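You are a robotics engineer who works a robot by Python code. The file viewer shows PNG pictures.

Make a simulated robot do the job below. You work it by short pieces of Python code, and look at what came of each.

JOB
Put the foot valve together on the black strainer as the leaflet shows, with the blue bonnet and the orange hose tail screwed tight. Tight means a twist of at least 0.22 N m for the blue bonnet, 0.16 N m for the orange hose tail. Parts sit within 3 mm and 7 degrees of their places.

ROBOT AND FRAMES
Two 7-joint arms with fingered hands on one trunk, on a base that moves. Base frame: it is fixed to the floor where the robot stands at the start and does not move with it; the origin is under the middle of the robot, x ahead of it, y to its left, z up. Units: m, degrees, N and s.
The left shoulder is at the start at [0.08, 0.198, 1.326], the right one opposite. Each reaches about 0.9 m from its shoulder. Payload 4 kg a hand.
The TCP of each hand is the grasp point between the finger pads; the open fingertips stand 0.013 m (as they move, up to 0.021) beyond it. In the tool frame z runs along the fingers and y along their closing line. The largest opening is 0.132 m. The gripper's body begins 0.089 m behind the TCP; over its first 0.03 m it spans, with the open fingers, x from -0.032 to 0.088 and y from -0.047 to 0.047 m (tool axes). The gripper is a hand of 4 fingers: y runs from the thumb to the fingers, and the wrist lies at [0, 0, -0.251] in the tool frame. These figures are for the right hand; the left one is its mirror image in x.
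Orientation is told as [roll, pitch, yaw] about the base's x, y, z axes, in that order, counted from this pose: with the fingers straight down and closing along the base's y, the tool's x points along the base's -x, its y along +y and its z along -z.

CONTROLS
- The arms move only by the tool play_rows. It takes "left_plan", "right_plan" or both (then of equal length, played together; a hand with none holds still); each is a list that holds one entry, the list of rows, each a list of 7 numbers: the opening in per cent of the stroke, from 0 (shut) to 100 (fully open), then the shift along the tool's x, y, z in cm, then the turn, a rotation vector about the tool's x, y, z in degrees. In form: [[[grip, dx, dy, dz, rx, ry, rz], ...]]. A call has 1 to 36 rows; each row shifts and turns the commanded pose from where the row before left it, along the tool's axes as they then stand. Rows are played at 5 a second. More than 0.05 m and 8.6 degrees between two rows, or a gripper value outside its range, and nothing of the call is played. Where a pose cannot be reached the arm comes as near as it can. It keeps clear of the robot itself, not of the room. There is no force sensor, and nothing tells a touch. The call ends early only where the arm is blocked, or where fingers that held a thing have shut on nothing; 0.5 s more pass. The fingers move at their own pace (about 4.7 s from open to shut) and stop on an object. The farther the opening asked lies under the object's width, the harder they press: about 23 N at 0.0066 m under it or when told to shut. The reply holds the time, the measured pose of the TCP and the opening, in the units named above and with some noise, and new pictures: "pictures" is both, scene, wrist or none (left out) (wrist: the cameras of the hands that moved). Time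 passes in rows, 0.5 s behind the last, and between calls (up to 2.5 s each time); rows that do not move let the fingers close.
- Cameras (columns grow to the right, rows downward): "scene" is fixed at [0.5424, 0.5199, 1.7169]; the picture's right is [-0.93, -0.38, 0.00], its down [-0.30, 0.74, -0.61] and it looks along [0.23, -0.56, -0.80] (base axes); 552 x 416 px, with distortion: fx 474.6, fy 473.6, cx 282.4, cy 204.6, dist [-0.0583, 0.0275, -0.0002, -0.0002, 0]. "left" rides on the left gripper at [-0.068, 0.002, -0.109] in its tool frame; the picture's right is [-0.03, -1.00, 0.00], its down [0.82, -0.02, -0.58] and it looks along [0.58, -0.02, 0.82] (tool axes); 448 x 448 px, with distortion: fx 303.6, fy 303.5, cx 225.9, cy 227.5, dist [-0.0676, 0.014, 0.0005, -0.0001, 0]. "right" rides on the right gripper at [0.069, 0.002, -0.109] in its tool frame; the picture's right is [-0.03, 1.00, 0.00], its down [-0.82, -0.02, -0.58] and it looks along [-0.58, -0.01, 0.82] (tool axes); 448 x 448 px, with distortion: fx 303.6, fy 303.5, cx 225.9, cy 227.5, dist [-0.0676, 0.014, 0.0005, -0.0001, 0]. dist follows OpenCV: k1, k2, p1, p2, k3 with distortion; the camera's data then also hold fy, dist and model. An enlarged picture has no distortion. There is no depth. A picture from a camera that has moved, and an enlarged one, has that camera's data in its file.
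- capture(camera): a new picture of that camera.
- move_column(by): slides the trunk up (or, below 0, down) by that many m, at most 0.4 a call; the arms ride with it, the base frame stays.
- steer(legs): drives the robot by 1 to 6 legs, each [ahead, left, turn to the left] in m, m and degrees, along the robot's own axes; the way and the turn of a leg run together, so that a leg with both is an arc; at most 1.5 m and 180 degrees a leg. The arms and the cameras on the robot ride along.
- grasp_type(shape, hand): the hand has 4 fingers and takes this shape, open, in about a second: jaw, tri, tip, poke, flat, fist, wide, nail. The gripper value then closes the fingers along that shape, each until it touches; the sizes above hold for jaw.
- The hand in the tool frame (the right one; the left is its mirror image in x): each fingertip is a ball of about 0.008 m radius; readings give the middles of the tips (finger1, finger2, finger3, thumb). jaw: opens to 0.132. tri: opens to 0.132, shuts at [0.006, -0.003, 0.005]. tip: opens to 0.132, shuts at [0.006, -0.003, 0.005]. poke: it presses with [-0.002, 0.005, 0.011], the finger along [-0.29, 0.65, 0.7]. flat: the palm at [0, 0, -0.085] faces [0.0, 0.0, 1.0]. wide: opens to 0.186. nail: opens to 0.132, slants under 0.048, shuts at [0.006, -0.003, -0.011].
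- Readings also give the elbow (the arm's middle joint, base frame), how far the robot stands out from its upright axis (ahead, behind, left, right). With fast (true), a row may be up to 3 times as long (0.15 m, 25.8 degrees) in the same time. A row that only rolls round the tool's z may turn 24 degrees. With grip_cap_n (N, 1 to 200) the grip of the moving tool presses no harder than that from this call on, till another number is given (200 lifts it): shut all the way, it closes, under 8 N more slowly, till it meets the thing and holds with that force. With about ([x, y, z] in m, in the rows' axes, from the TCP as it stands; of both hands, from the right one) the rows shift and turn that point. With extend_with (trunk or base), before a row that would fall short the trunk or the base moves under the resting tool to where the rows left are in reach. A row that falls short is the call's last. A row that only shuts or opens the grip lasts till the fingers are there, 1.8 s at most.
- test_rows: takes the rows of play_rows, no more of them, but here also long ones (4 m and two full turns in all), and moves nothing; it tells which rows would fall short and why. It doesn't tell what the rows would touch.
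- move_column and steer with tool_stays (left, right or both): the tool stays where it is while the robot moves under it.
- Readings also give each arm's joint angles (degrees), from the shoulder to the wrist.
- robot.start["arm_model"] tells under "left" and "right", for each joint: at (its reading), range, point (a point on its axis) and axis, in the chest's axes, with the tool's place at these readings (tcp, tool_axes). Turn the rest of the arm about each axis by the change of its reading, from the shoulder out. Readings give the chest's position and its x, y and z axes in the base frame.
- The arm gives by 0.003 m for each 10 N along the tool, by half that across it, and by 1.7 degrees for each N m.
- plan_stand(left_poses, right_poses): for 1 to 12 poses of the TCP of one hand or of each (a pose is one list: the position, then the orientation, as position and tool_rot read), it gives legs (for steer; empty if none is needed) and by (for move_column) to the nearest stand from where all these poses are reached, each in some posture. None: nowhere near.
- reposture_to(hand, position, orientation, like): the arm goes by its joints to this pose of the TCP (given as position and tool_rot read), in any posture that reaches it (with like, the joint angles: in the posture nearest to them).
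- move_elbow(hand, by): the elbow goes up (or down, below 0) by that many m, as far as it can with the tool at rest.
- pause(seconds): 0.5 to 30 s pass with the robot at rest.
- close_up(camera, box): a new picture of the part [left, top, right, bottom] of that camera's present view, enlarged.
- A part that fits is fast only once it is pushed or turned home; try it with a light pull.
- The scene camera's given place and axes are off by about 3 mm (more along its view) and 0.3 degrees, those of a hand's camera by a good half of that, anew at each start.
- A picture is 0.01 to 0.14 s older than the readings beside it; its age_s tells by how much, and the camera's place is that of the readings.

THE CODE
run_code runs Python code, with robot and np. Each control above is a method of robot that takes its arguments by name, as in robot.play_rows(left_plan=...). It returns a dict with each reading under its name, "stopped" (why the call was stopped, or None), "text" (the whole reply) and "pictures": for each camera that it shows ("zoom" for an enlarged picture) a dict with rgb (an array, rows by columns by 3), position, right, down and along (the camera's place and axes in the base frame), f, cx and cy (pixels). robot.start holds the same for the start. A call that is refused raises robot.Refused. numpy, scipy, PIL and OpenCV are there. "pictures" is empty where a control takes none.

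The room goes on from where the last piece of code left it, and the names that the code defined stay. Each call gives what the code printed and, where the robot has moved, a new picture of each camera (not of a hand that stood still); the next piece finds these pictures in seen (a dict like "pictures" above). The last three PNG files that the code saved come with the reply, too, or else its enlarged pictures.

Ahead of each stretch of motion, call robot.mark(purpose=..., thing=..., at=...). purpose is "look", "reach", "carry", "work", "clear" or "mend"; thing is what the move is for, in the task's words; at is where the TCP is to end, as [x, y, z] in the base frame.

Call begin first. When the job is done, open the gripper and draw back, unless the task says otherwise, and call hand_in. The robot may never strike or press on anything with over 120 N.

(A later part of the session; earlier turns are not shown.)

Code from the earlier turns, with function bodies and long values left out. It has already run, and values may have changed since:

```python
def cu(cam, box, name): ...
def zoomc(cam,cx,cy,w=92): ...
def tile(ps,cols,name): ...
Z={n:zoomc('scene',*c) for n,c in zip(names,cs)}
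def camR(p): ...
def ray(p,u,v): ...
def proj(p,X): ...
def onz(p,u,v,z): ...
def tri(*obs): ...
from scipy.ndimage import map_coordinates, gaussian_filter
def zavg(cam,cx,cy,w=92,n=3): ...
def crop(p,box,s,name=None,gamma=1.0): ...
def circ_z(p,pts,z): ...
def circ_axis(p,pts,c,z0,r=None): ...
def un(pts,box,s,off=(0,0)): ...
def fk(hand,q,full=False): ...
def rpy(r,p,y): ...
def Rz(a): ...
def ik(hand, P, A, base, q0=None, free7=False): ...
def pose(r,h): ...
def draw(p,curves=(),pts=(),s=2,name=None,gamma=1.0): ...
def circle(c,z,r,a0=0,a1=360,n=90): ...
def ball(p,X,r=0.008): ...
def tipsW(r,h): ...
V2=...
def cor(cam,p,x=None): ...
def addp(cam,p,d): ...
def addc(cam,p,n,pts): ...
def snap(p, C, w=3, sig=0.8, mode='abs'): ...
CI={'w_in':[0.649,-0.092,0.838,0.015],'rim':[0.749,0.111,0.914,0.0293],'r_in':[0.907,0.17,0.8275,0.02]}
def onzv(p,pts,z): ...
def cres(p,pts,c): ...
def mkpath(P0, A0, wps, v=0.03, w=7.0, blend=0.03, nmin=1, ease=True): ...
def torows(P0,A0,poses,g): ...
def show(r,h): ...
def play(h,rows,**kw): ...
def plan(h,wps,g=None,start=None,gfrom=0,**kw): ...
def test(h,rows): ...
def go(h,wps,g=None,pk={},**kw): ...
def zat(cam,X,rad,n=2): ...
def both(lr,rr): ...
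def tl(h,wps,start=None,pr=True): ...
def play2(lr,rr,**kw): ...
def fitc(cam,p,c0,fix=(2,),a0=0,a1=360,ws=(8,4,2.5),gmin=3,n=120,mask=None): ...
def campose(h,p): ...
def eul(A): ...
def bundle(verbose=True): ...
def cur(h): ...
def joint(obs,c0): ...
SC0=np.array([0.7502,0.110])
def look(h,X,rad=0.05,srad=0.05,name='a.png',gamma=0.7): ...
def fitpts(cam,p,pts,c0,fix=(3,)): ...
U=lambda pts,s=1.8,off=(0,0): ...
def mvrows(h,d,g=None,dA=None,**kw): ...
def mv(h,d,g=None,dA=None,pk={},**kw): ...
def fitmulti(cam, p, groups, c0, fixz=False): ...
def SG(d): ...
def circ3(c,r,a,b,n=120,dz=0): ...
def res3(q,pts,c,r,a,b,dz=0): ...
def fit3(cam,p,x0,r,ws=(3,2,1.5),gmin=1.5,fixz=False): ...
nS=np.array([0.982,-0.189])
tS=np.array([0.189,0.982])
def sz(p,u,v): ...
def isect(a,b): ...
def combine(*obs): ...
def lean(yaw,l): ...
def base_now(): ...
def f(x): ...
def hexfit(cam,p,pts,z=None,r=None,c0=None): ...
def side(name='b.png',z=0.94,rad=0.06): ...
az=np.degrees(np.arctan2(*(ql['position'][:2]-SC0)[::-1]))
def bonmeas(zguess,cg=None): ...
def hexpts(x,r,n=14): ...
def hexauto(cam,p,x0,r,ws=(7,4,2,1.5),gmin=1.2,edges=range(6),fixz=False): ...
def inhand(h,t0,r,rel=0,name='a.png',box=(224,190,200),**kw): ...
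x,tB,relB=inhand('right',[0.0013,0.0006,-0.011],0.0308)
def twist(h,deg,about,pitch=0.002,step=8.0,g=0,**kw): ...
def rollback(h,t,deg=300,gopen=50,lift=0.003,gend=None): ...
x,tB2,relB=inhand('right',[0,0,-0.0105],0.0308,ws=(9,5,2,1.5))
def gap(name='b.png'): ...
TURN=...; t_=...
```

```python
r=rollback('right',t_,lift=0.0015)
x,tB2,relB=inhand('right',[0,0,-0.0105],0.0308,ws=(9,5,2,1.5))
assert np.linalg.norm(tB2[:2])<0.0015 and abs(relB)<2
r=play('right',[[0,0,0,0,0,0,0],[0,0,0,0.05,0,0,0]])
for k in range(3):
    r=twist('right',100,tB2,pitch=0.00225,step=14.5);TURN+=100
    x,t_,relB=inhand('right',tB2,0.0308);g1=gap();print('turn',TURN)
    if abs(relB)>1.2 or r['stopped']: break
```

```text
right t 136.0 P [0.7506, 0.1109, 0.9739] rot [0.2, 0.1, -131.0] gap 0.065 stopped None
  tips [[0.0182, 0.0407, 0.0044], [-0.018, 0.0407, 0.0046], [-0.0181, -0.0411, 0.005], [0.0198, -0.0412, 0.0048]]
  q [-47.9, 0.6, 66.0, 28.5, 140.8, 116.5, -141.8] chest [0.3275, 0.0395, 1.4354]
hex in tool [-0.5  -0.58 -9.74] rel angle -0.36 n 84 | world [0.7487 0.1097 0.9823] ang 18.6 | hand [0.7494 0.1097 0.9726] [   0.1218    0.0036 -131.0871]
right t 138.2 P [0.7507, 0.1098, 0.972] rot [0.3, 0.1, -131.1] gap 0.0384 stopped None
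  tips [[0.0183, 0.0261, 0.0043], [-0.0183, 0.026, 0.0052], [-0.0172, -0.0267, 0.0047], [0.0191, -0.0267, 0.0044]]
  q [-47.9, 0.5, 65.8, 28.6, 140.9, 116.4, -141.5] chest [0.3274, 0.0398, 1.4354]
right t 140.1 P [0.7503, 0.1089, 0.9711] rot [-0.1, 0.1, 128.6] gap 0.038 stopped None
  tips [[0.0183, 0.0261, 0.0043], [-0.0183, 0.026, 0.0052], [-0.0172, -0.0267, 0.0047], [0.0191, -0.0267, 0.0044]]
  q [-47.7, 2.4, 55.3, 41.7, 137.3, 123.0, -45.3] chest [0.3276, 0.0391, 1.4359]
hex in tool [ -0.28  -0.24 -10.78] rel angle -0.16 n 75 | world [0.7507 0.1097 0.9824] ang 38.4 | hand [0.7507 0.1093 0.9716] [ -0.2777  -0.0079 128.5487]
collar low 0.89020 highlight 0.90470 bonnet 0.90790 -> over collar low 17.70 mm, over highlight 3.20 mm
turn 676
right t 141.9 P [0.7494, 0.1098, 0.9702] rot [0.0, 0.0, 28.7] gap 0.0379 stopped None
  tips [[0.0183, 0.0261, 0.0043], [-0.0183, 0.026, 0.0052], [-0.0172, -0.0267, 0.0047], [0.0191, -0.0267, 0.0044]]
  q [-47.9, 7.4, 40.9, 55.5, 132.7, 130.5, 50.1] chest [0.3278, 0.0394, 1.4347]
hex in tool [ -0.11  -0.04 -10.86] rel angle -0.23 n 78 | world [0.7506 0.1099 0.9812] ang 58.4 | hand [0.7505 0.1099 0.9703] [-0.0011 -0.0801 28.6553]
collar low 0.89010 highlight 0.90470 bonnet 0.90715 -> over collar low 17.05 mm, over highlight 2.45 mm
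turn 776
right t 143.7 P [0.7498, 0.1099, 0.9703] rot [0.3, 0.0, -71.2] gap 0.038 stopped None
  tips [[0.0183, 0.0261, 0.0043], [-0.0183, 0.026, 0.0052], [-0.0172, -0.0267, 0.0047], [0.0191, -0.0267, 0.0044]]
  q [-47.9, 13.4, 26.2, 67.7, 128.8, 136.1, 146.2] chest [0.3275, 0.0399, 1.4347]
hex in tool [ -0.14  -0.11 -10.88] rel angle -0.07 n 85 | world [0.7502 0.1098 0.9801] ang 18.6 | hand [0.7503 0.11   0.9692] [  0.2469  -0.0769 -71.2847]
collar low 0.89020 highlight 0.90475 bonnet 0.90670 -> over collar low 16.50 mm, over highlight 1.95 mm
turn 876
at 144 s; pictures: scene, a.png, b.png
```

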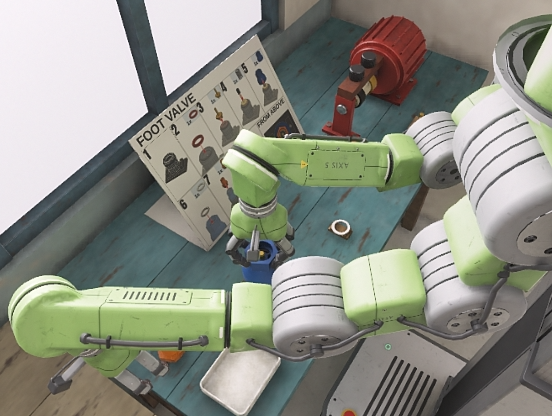

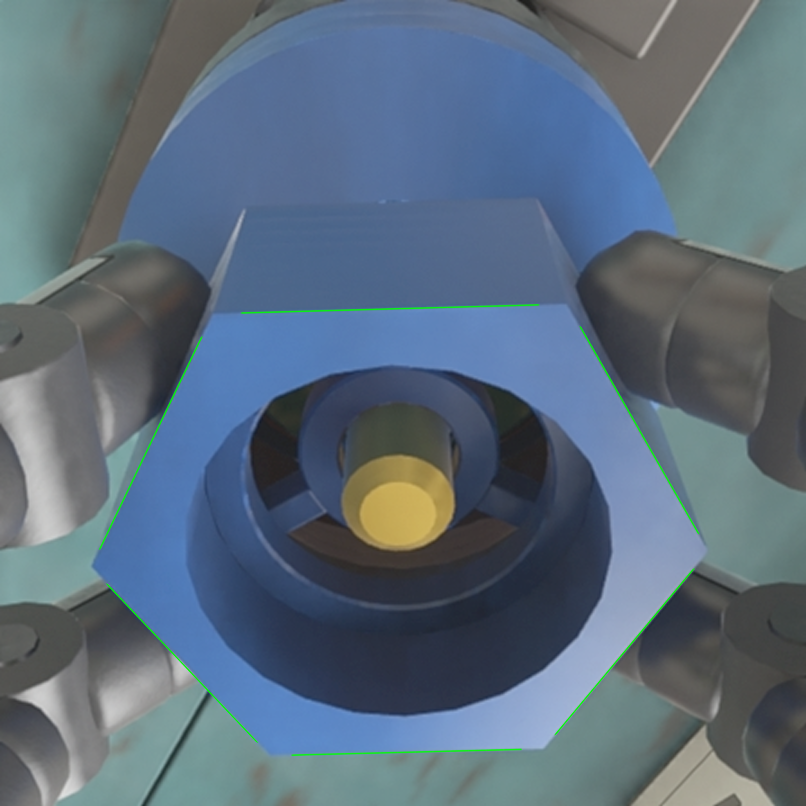

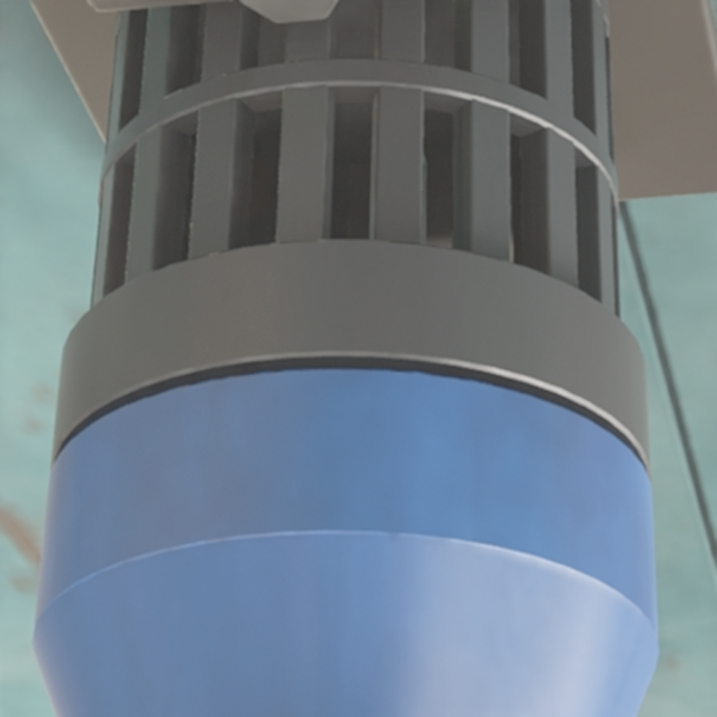

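```python
import io,contextlib
def quiet(f,*a,**k):
    with contextlib.redirect_stdout(io.StringIO()): return f(*a,**k)
r=rollback('right',t_,lift=0.001)
x,tB2,rel0=inhand('right',[0,0,-0.0105],0.0308,ws=(9,5,2,1.5))
assert np.linalg.norm(tB2[:2])<0.0015 and abs(rel0)<2
r=play('right',[[0,0,0,0,0,0,0],[0,0,0,0.05,0,0,0]],grip_cap_n=14)
x,t_,rel0=inhand('right',tB2,0.0308)
ycmd=eul(cur('right')[1])[2]-0.25
wrap=lambda a:(a+180)%360-180
for dg in [90,30,30]+[15]*10:
    r=quiet(twist,'right',dg,tB2,pitch=0.00225,step=10 if dg>15 else 5);TURN+=dg;ycmd-=dg
    x,t_,relB=quiet(inhand,'right',tB2,0.0308,ws=(14,8,4,2,1.5));g1=quiet(gap);lag=wrap(eul(cur('right')[1])[2]-ycmd)
    print('turn',TURN,'arm lag %.2f'%lag,'finger lag %.2f'%(relB-rel0),'hex %.1f'%(x[3]%60),'gap %.2f'%(g1*1000),'J7',r['right_joint angles'][6],r['stopped'])
    if abs(relB-rel0)>0.8 or lag>0.6 or r['stopped']: break
```

```text
right t 148.5 P [0.7519, 0.1105, 0.9694] rot [0.0, 0.0, -131.2] gap 0.0654 stopped None
  tips [[0.0175, 0.0401, 0.0048], [-0.0182, 0.0409, 0.0047], [-0.0185, -0.0407, 0.0057], [0.0184, -0.0415, 0.0052]]
  q [-47.8, 0.8, 65.4, 28.8, 141.1, 116.5, -141.7] chest [0.3279, 0.0396, 1.4347]
hex in tool [-0.47 -0.05 -9.78] rel angle -0.11 n 83 | world [0.7511 0.1103 0.9805] ang 18.6 | hand [0.7514 0.1106 0.9707] [  -0.0723   -0.059  -131.2645]
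right t 150.3 P [0.7515, 0.1106, 0.9689] rot [-0.2, -0.1, -131.4] gap 0.0378 stopped None
  tips [[0.0181, 0.0263, 0.0057], [-0.0177, 0.027, 0.0055], [-0.0181, -0.0266, 0.0049], [0.0185, -0.0268, 0.005]]
  q [-47.8, 0.7, 65.3, 28.9, 141.1, 116.5, -141.4] chest [0.3277, 0.0398, 1.4347]
hex in tool [ -0.29   0.3  -10.35] rel angle 0.10 n 85 | world [0.7498 0.1106 0.9807] ang 18.5 | hand [0.7498 0.111  0.9704] [  -0.0304   -0.1474 -131.5961]
turn 966 arm lag 0.21 finger lag 0.14 hex 48.6 gap 15.90 J7 -54.6 None
turn 996 arm lag 0.42 finger lag 0.11 hex 18.8 gap 15.45 J7 -26.3 None
turn 1026 arm lag 0.25 finger lag 0.31 hex 48.8 gap 15.40 J7 2.7 None
turn 1041 arm lag 0.29 finger lag 0.33 hex 33.9 gap 15.35 J7 17.1 None
turn 1056 arm lag 0.75 finger lag 0.45 hex 19.5 gap 15.15 J7 30.8 None
at 157 s; pictures: scene, right, a.png, b.png
```

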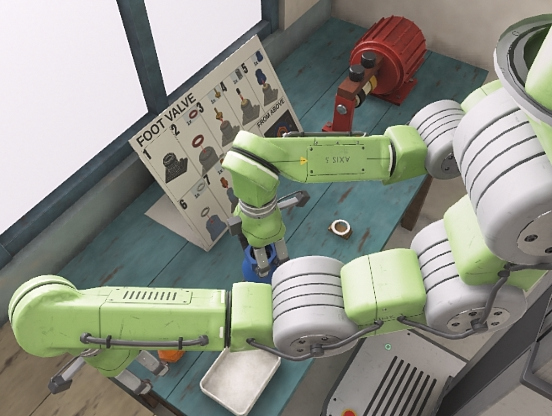

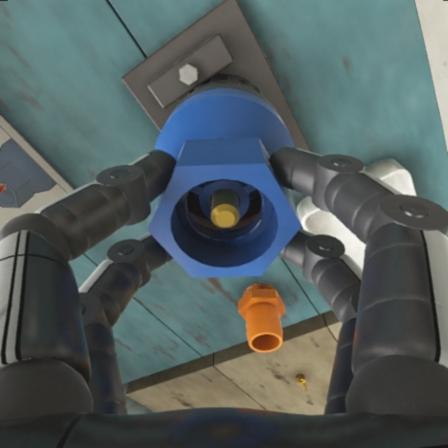

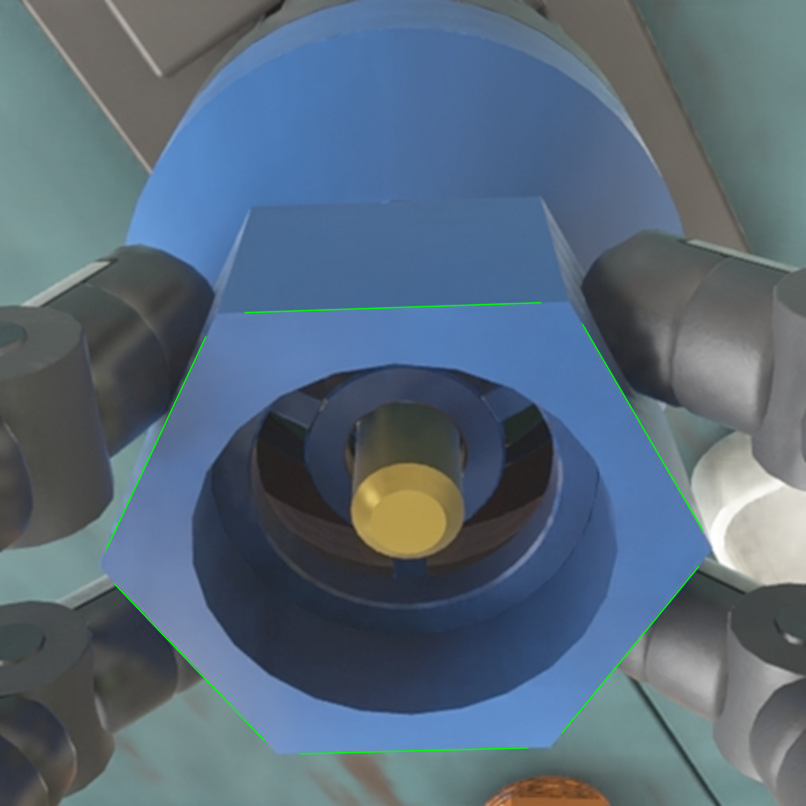

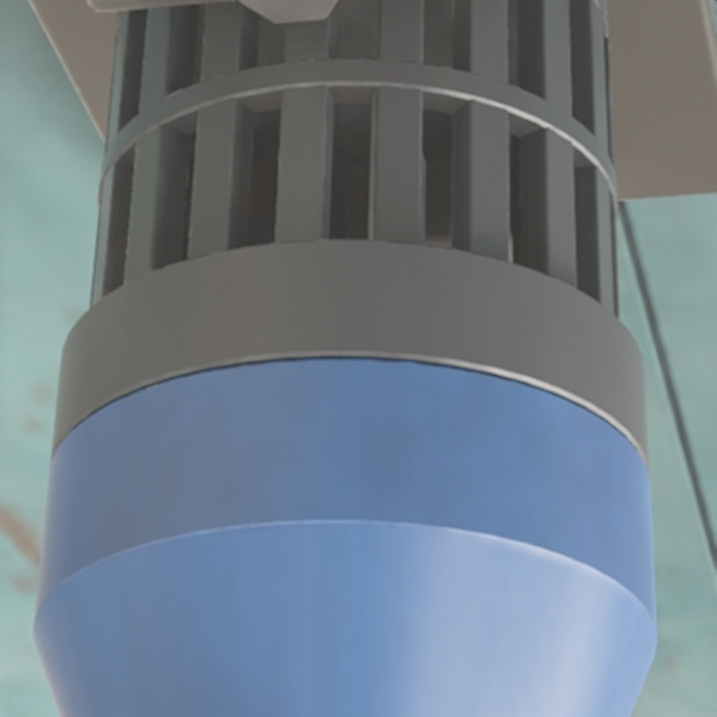

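```python
for dg in [5]*10:
    r=quiet(twist,'right',dg,tB2,pitch=0.00225,step=2.5);TURN+=dg;ycmd-=dg
    x,t_,relB=quiet(inhand,'right',tB2,0.0308,rel=relB,ws=(14,8,4,2,1.5));g1=quiet(gap);lag=wrap(eul(cur('right')[1])[2]-ycmd)
    print('turn',TURN,'arm lag %.2f'%lag,'finger lag %.2f'%(relB-rel0),'hex %.1f'%(x[3]%60),'gap %.2f'%(g1*1000),'J7',r['right_joint angles'][6],r['stopped'])
    if abs(relB-rel0)>3 or lag>1.2 or r['stopped']: break
```

```text
turn 1061 arm lag 0.57 finger lag 0.82 hex 14.7 gap 15.35 J7 35.9 None
turn 1066 arm lag 1.24 finger lag 1.01 hex 10.5 gap 15.15 J7 40.0 None
at 159 s; pictures: scene, right, a.png, b.png
```

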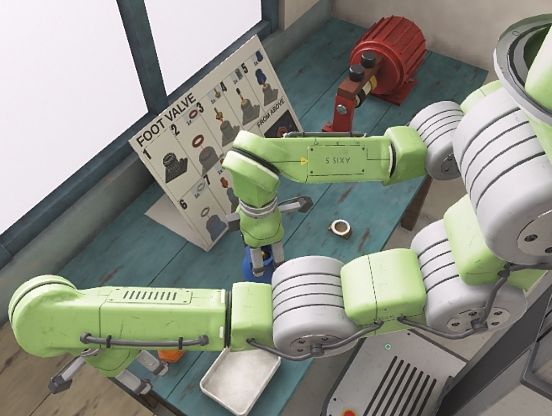

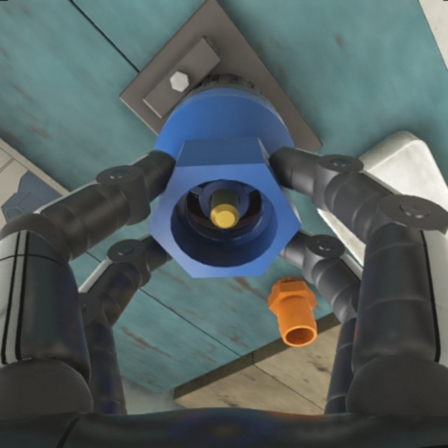

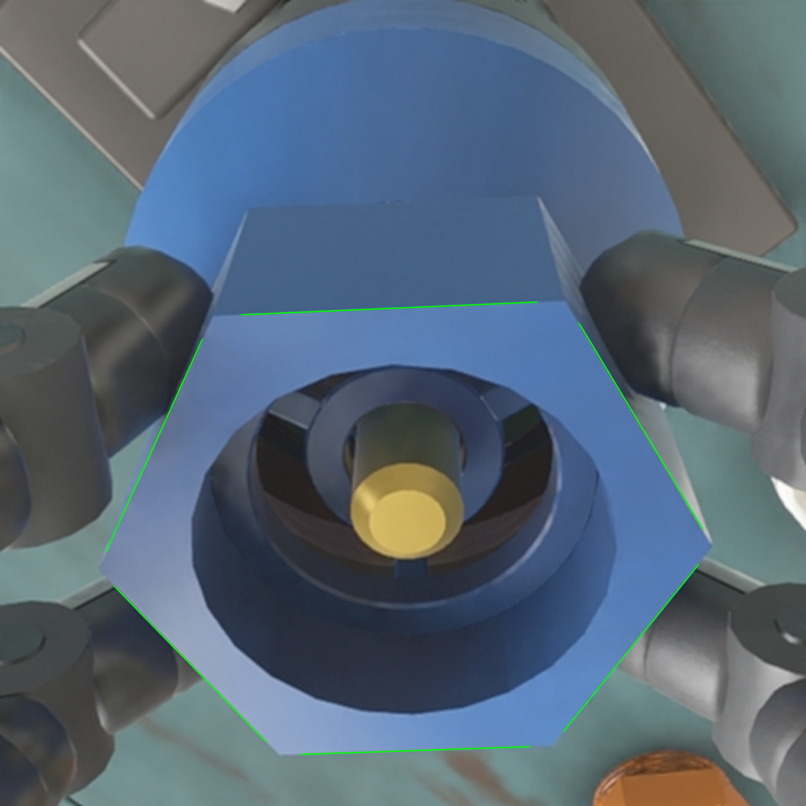

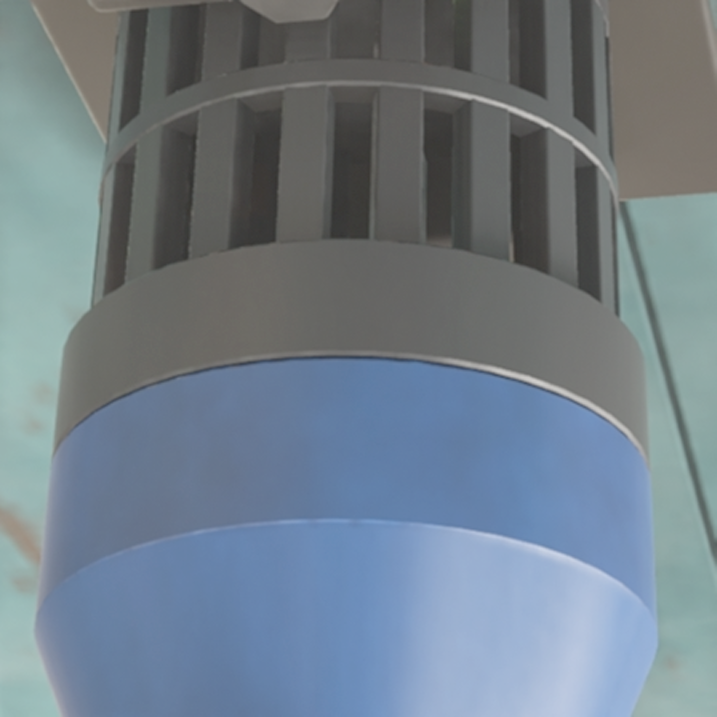

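```python
for dg in [4]*3:
    r=quiet(twist,'right',dg,tB2,pitch=0.00225,step=2);TURN+=dg;ycmd-=dg
    x,t_,relB=quiet(inhand,'right',tB2,0.0308,rel=relB,ws=(14,8,4,2,1.5));g1=quiet(gap);lag=wrap(eul(cur('right')[1])[2]-ycmd)
    print('turn',TURN,'arm lag %.2f'%lag,'finger lag %.2f'%(relB-rel0),'hex %.1f'%(x[3]%60),'gap %.2f'%(g1*1000),'J7',r['right_joint angles'][6],r['stopped'])
    if abs(relB-rel0)>3 or lag>1.45 or r['stopped']: break
```

```text
turn 1070 arm lag 1.09 finger lag 1.39 hex 6.7 gap 15.05 J7 44.0 None
turn 1074 arm lag 1.07 finger lag 1.64 hex 3.0 gap 15.20 J7 47.7 None
turn 1078 arm lag 1.16 finger lag 1.86 hex 59.3 gap 15.15 J7 51.7 None
at 161 s; pictures: scene, right, a.png, b.png
```

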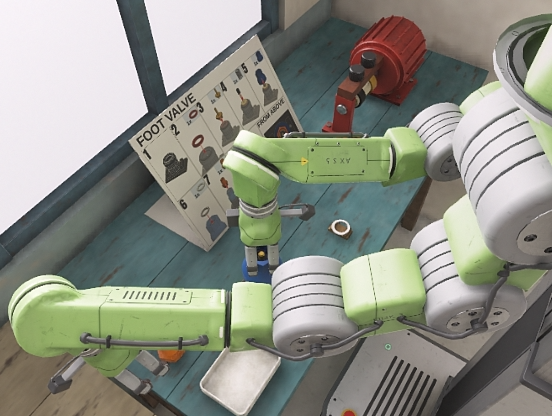

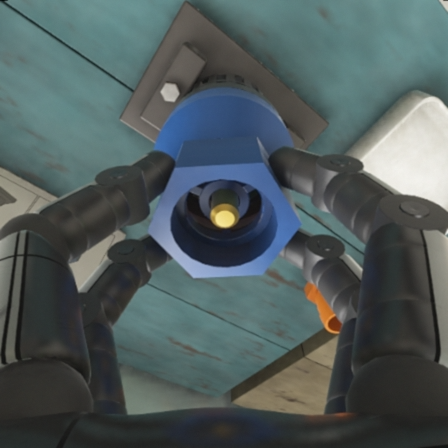

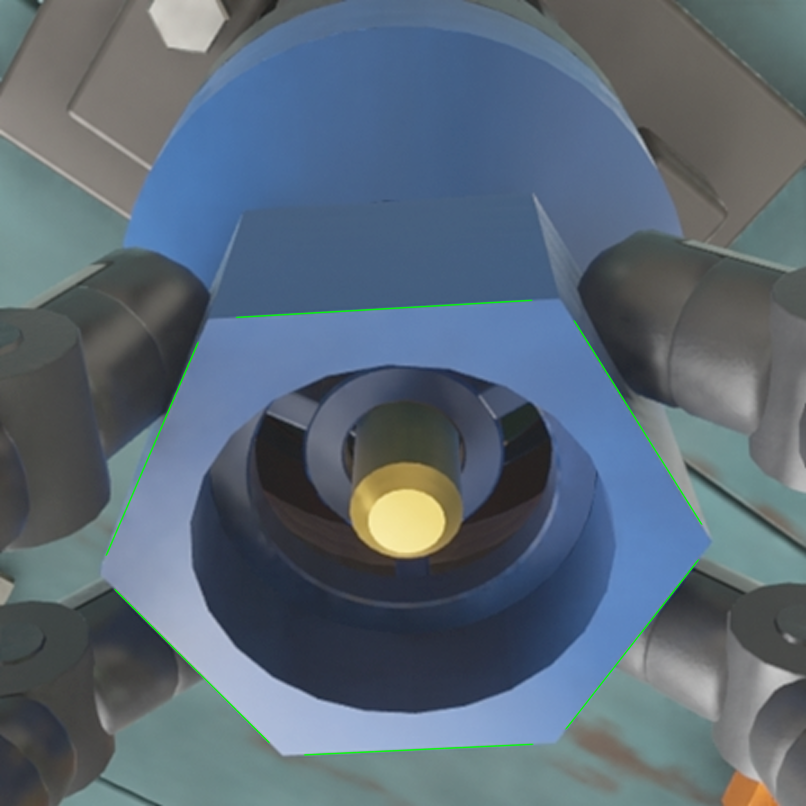

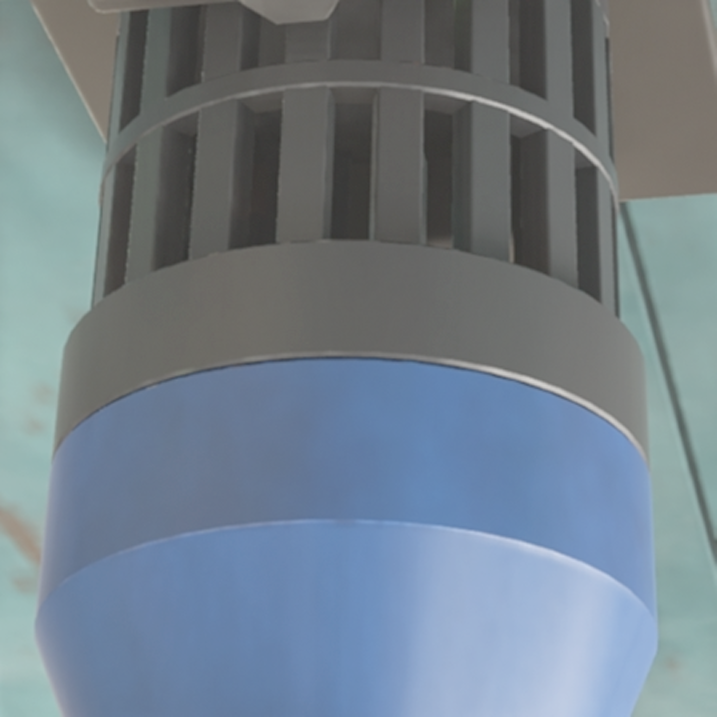

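```python
robot.mark(purpose='clear',thing='blue bonnet',at=[0.75,0.11,1.01])
relT=relB
r=play('right',[[48,0,0,0,0,0,0]])
xB,t_,relB=inhand('right',tB2,0.0308,rel=relB+0.8,ws=(10,5,2,1.5));print('spring-back',relB-relT);gap()
# the washer's stand, from views already taken
qs=cor('scene',Z['washer']);ql=cor('left',V2['washer'])
for n,(a,b) in dict(rail1=((1008,978),(697-448,759-448)),rail2=((665,808),(617-448,599-448)),rail3=((785,640),(736-448,603-448)),base1=((628,822),(607-448,569-448))).items():
    X=onz(qs,*un([a],(190,140),3.5,(600,570))[0],0.835 if n[0]=='r' else 0.827)[:2]-CI['w_in'][:2];print(n,X@nS,X@tS)
for n,a in dict(rail4=(1122,805),base2=(1030,1030),base3=(1144,865)).items():
    X=onz(qs,*un([a],(190,140),3.5,(600,570))[0],0.835 if n[0]=='r' else 0.827)[:2]-CI['w_in'][:2];print(n,X@nS,X@tS)
```

```text
right t 163.6 P [0.7489, 0.1106, 0.9689] rot [-0.2, -0.2, 26.7] gap 0.063 stopped None
  tips [[0.018, 0.0384, 0.005], [-0.0171, 0.0388, 0.0048], [-0.0181, -0.0399, 0.006], [0.0182, -0.0389, 0.0055]]
  q [-47.9, 7.5, 40.3, 56.1, 132.7, 130.3, 52.4] chest [0.3264, 0.0389, 1.4349]
hex in tool [ -0.48  -0.27 -10.42] rel angle 2.69 n 85 | world [0.7511 0.1099 0.9786] ang 59.2 | hand [0.7506 0.1099 0.9682] [-0.2084 -0.1327 26.537 ]
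spring-back 0.7345704893690481
collar low 0.89010 highlight 0.90470 bonnet 0.90530 -> over collar low 15.20 mm, over highlight 0.60 mm
rail1 -0.021019585561598376 0.013071964782907536
rail2 0.02032341678268842 0.013855405651629345
rail3 0.020345801336938526 -0.012595772731222175
base1 0.024969202487025787 0.012493980827088183
rail4 -0.02066540610391731 -0.013281416828577967
base2 -0.024338237354323795 0.012501121507185221
base3 -0.024538796099509208 -0.01300430913376702
at 164 s; pictures: scene, right, a.png, b.png
```

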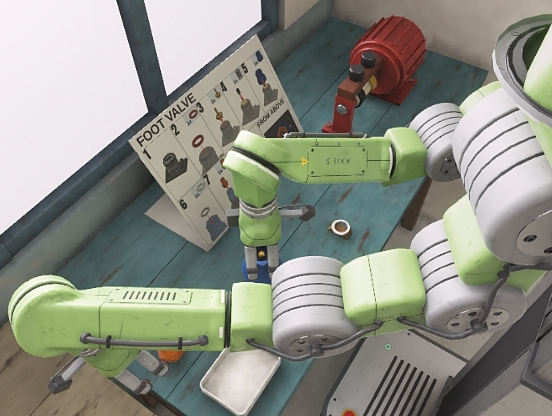

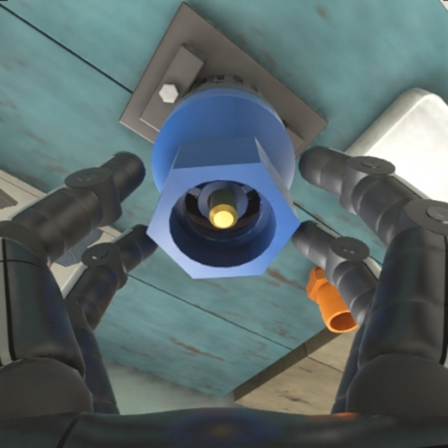

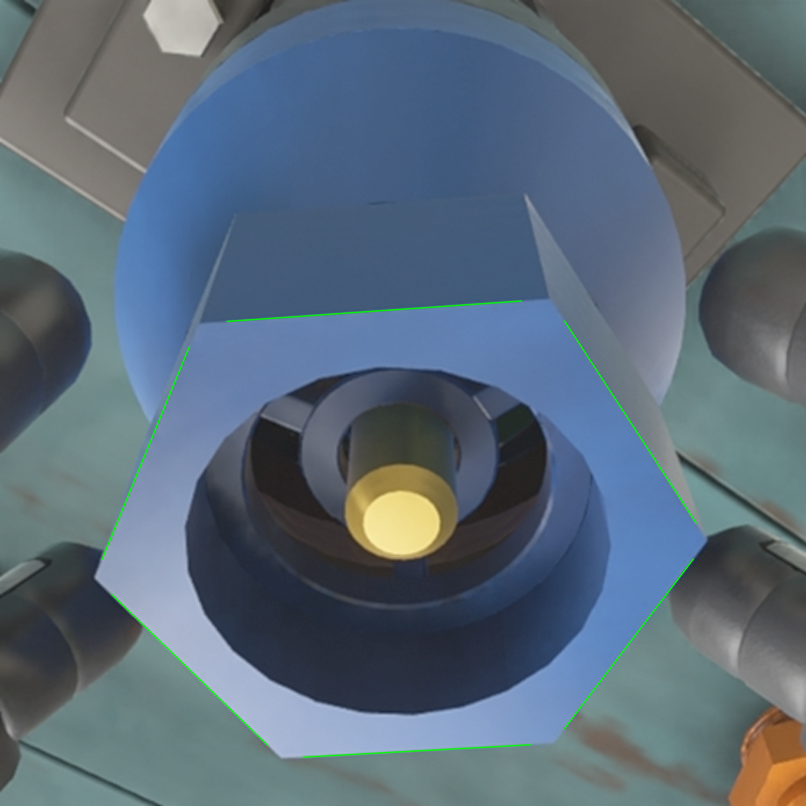

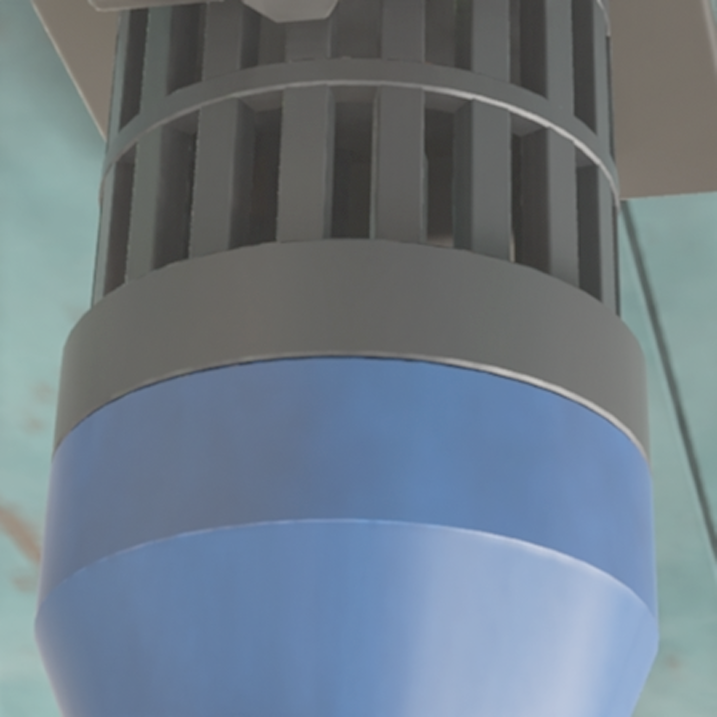

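```python
WSH=np.array([0.6497,-0.094]);PINR=np.array([0.0182,0,0.005]);A=rpy(0,0,-11)
tgt=np.r_[WSH,0.868]-A@PINR;P,A0=cur('right')
robot.mark(purpose='reach',thing='white washer',at=[float(tgt[0]),float(tgt[1]),0.843])
r=go('right',[(P+[0,0,0.048],A0),([0.70,-0.01,0.99],rpy(0,0,8)),(tgt+[0,0.005,0.02],A),(tgt,A)],g=41,v=0.016,blend=0.012,gfrom=6)
V40=look('right',[*WSH,0.838],0.04)
V40['S']=zat('scene',[*SC0,0.97],0.04,3);draw(V40['S'],s=1.8,gamma=.7,name='b.png');None
```

```text
right t 169.1 P [0.6678, -0.0972, 0.8738] rot [0.4, 0.4, -10.6] gap 0.0529 stopped None
  tips [[0.018, 0.0349, 0.0051], [-0.0185, 0.0348, 0.0048], [-0.0178, -0.035, 0.0051], [0.0178, -0.0339, 0.0057]]
  q [-25.1, -22.3, 34.1, 86.2, 138.7, 121.4, 72.4] chest [0.3268, 0.0391, 1.4297]
cur [ 0.6679 -0.0973  0.8731] [  0.2671   0.3607 -10.7279]
at 169 s; pictures: scene, right, a.png, b.png
```

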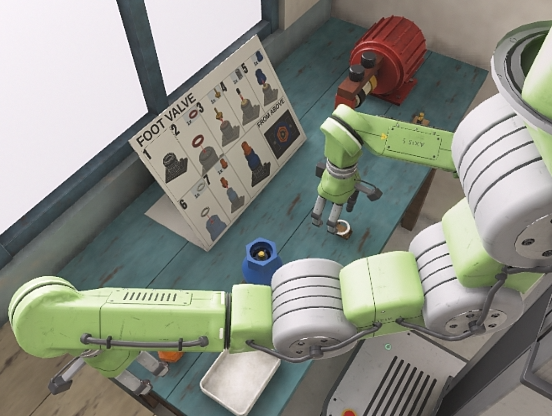

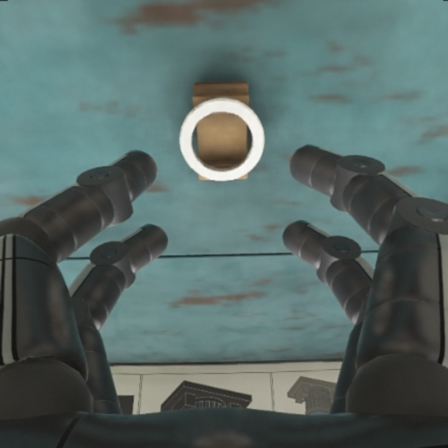

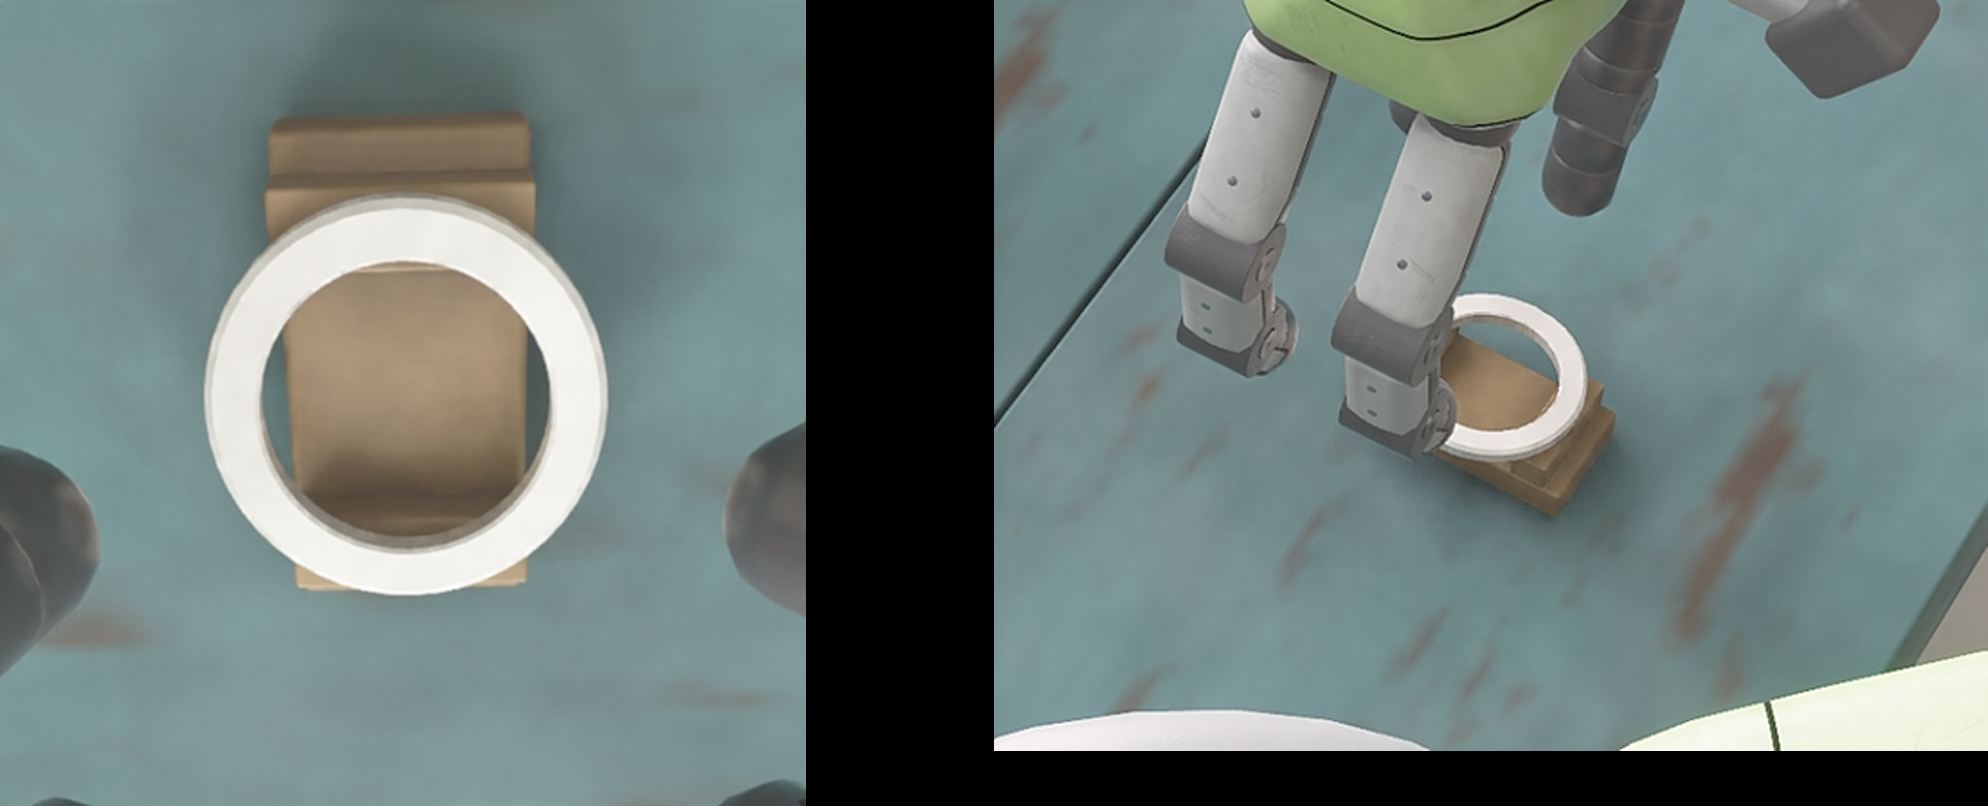

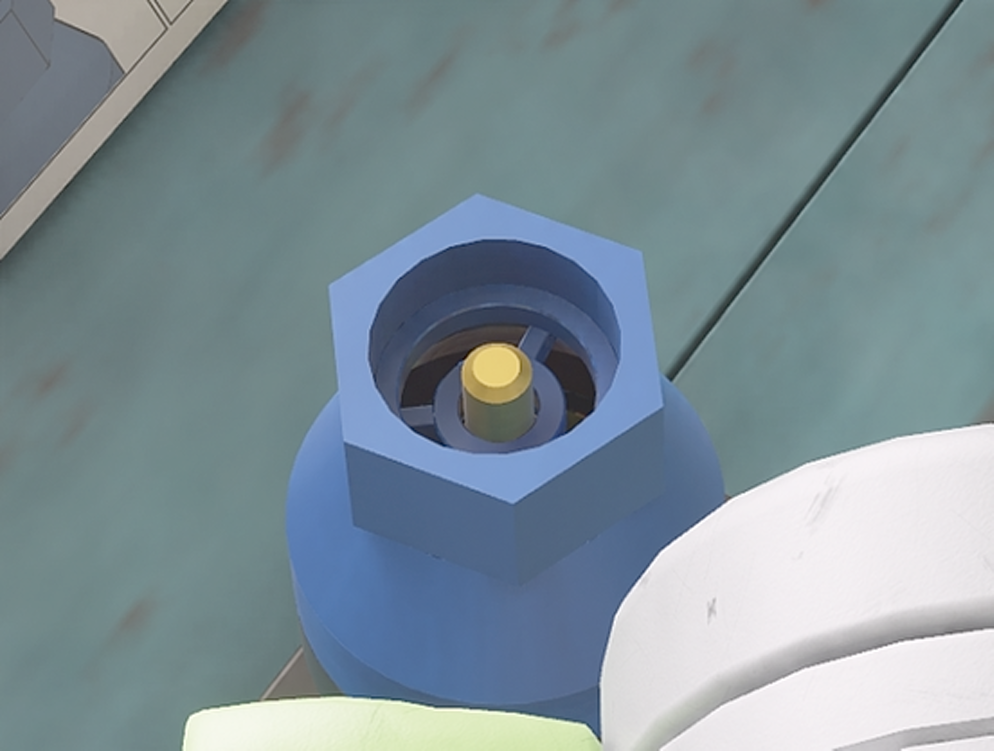

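```python
HB,n_=hexauto('scene',V40['S'],[*SC0,0.9792,59.2],0.0308,fixz=True);print(HB,n_)
p=V40['h'];qr=cor('right',p)
cw=fitpts('right',p,U([(260,405),(303,303),(406,260),(510,303),(553,402),(510,510),(406,553),(303,510)]),[*WSH,0.8387,0.015],fix=(2,))
cw1,_=fitc('right',p,cw,fix=(2,),ws=(2,1.5))
cw2,_=fitc('right',p,[*cw[:3],0.015],fix=(3,),ws=(3,2,1.5))
print('outer top',circ_axis(qr,U([(211,400),(268,262),(406,208),(543,260),(601,398),(406,595)]),cw1[:2],0.838))
print('outer sil',circ_axis(qr,U([(204,400),(608,395),(406,596),(262,536),(552,532)]),cw1[:2],0.838))
print('outer bottom',circ_axis(qr,U([(406,192),(330,207),(485,207)]),cw1[:2],0.835,0.0208))
P,A=campose('right',p);A1=rpy(0,0,-11)
d=np.r_[cw1[:2],0.8380]-A1@PINR-P;print(d)
r=mv('right',d,dA=A1@A.T,v=0.007)
V41=look('right',[*WSH,0.838],0.04)
```

```text
[ 0.7504  0.1098  0.9792 59.3948] 69
  pts [ 0.6499 -0.0938  0.8387  0.015 ] rms 0.097
  fit [ 0.6496 -0.0938  0.8387  0.0148] inl 119 / 119 rms 0.048
  fit [ 0.6502 -0.0939  0.8372  0.015 ] inl 119 / 119 rms 0.048
outer top (np.float64(0.8395316216899091), np.float64(0.01979927075902107), np.float64(0.00014046499018324383))
outer sil (np.float64(0.838523950423222), np.float64(0.02044178155217618), np.float64(8.315152904953494e-05))
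outer bottom (np.float64(0.8377250849615514), 0.0208, np.float64(7.829306247537596e-05))
[-0.0004  0.0001 -0.0299]
right t 170.9 P [0.6676, -0.098, 0.844] rot [0.1, -0.1, -11.2] gap 0.0529 stopped None
  tips [[0.018, 0.0349, 0.0051], [-0.0185, 0.0348, 0.0048], [-0.0178, -0.035, 0.0051], [0.0178, -0.0339, 0.0057]]
  q [-25.5, -20.1, 29.6, 84.0, 142.3, 114.1, 77.2] chest [0.3268, 0.0392, 1.4297]
cur [ 0.668  -0.0978  0.8432] [  0.0087  -0.1261 -11.2296]
at 171 s; pictures: scene, right, a.png
```

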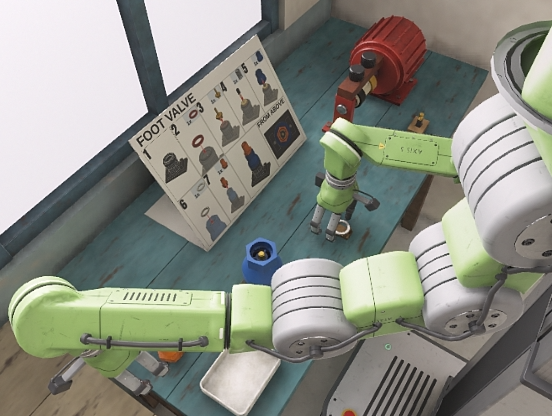

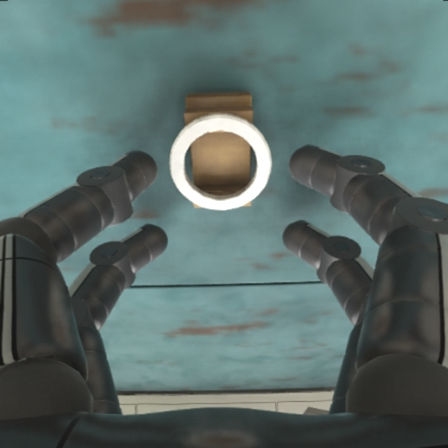

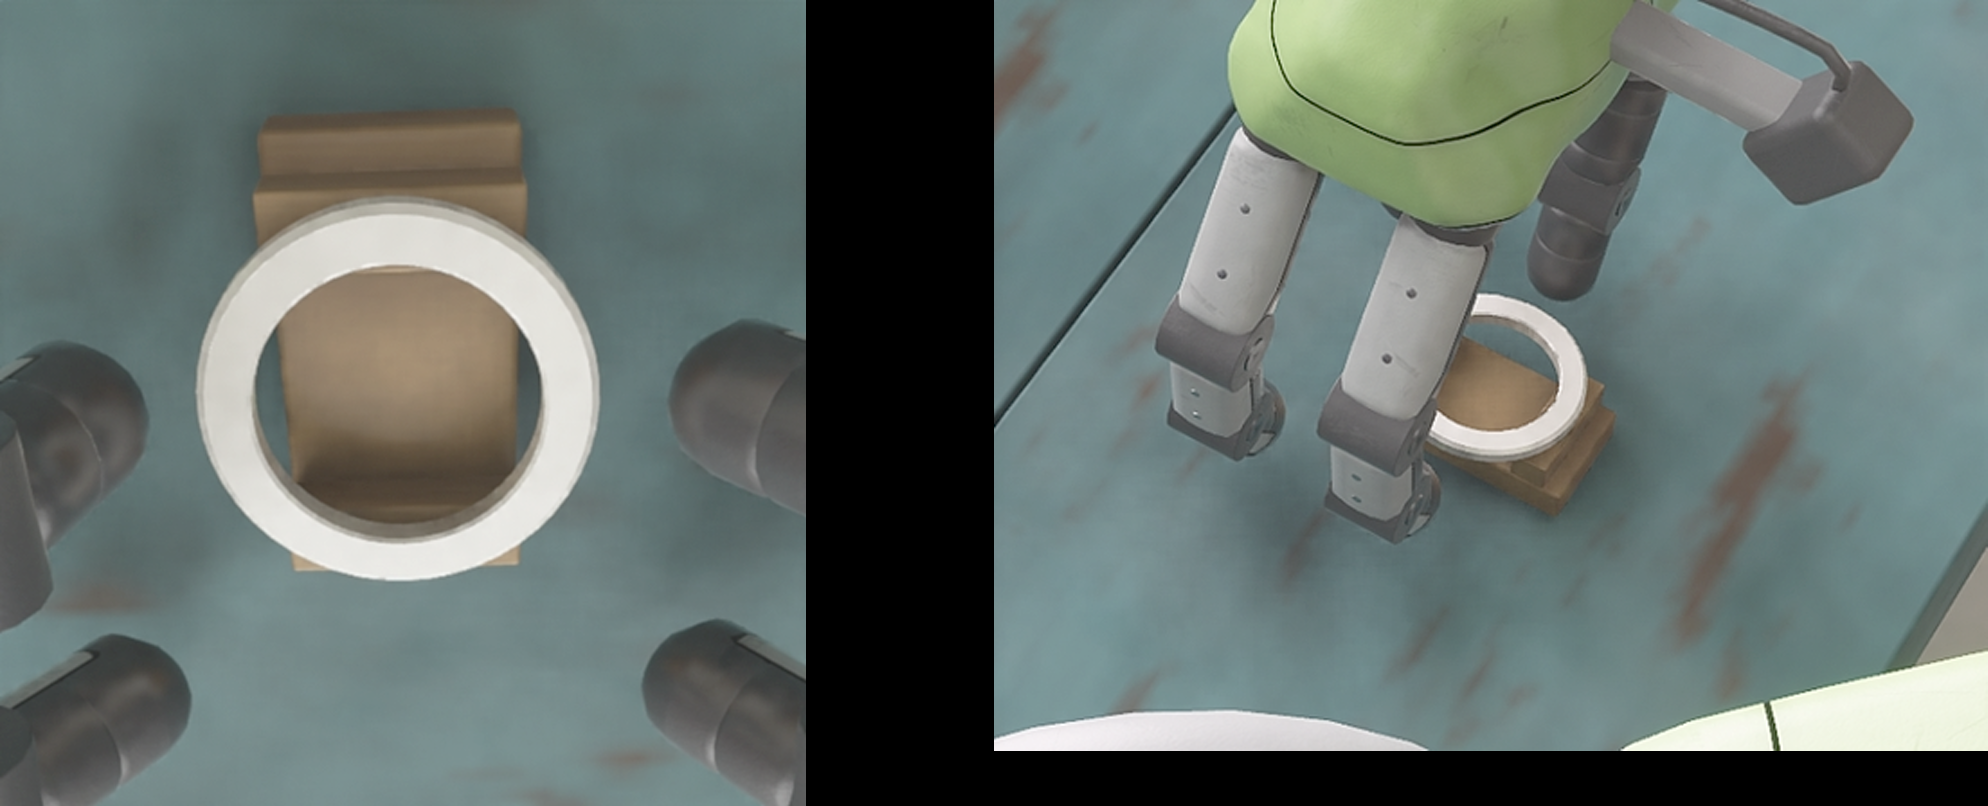

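```python
p=V41['h'];P,A=campose('right',p)
cw=fitpts('right',p,U([(253,402),(296,306),(398,264),(500,303),(544,398),(502,500),(400,543),(297,503)]),[*WSH,0.8387,0.0149])
cw,_=fitc('right',p,cw,fix=(3,),ws=(2,1.5));tW=A.T@(cw[:3]-P);print('tool',tW*1000)
dx,dy,dz=tW[0]-0.018,tW[1]-0.0003,tW[2]-0.0043
print(dx,dy,dz);assert max(abs(dx),abs(dy),abs(dz))<0.0025
r=play('right',[[41,dx*100,dy*100,dz*100,0,0,0],[41,0,0,0,0,0,0],[0,0,0,0,0,0,0],[0,0,0,0,0,0,0]],grip_cap_n=7)
V42=look('right',[*WSH,0.838],0.04)
```

```text
pts [ 0.6496 -0.0945  0.8386  0.0149] rms 0.171
  fit [ 0.6497 -0.0947  0.8377  0.0149] inl 109 / 111 rms 0.045
tool [18.6302 -0.5556  5.1925]
0.0006301820469460408 -0.0008555576768092179 0.0008924909515499084
right t 174.1 P [0.6663, -0.0992, 0.8412] rot [0.1, -0.2, -11.2] gap 0.0213 stopped None
  tips [[0.0187, 0.0283, 0.0058], [-0.0185, 0.0078, 0.0053], [-0.0177, -0.0042, 0.0056], [0.0182, -0.0243, 0.0048]]
  q [-25.5, -20.4, 29.4, 84.2, 142.5, 113.6, 77.5] chest [0.3268, 0.0391, 1.4297]
cur [ 0.6661 -0.0977  0.8413] [  0.0274  -0.2127 -11.158 ]
at 174 s; pictures: scene, right, a.png
```

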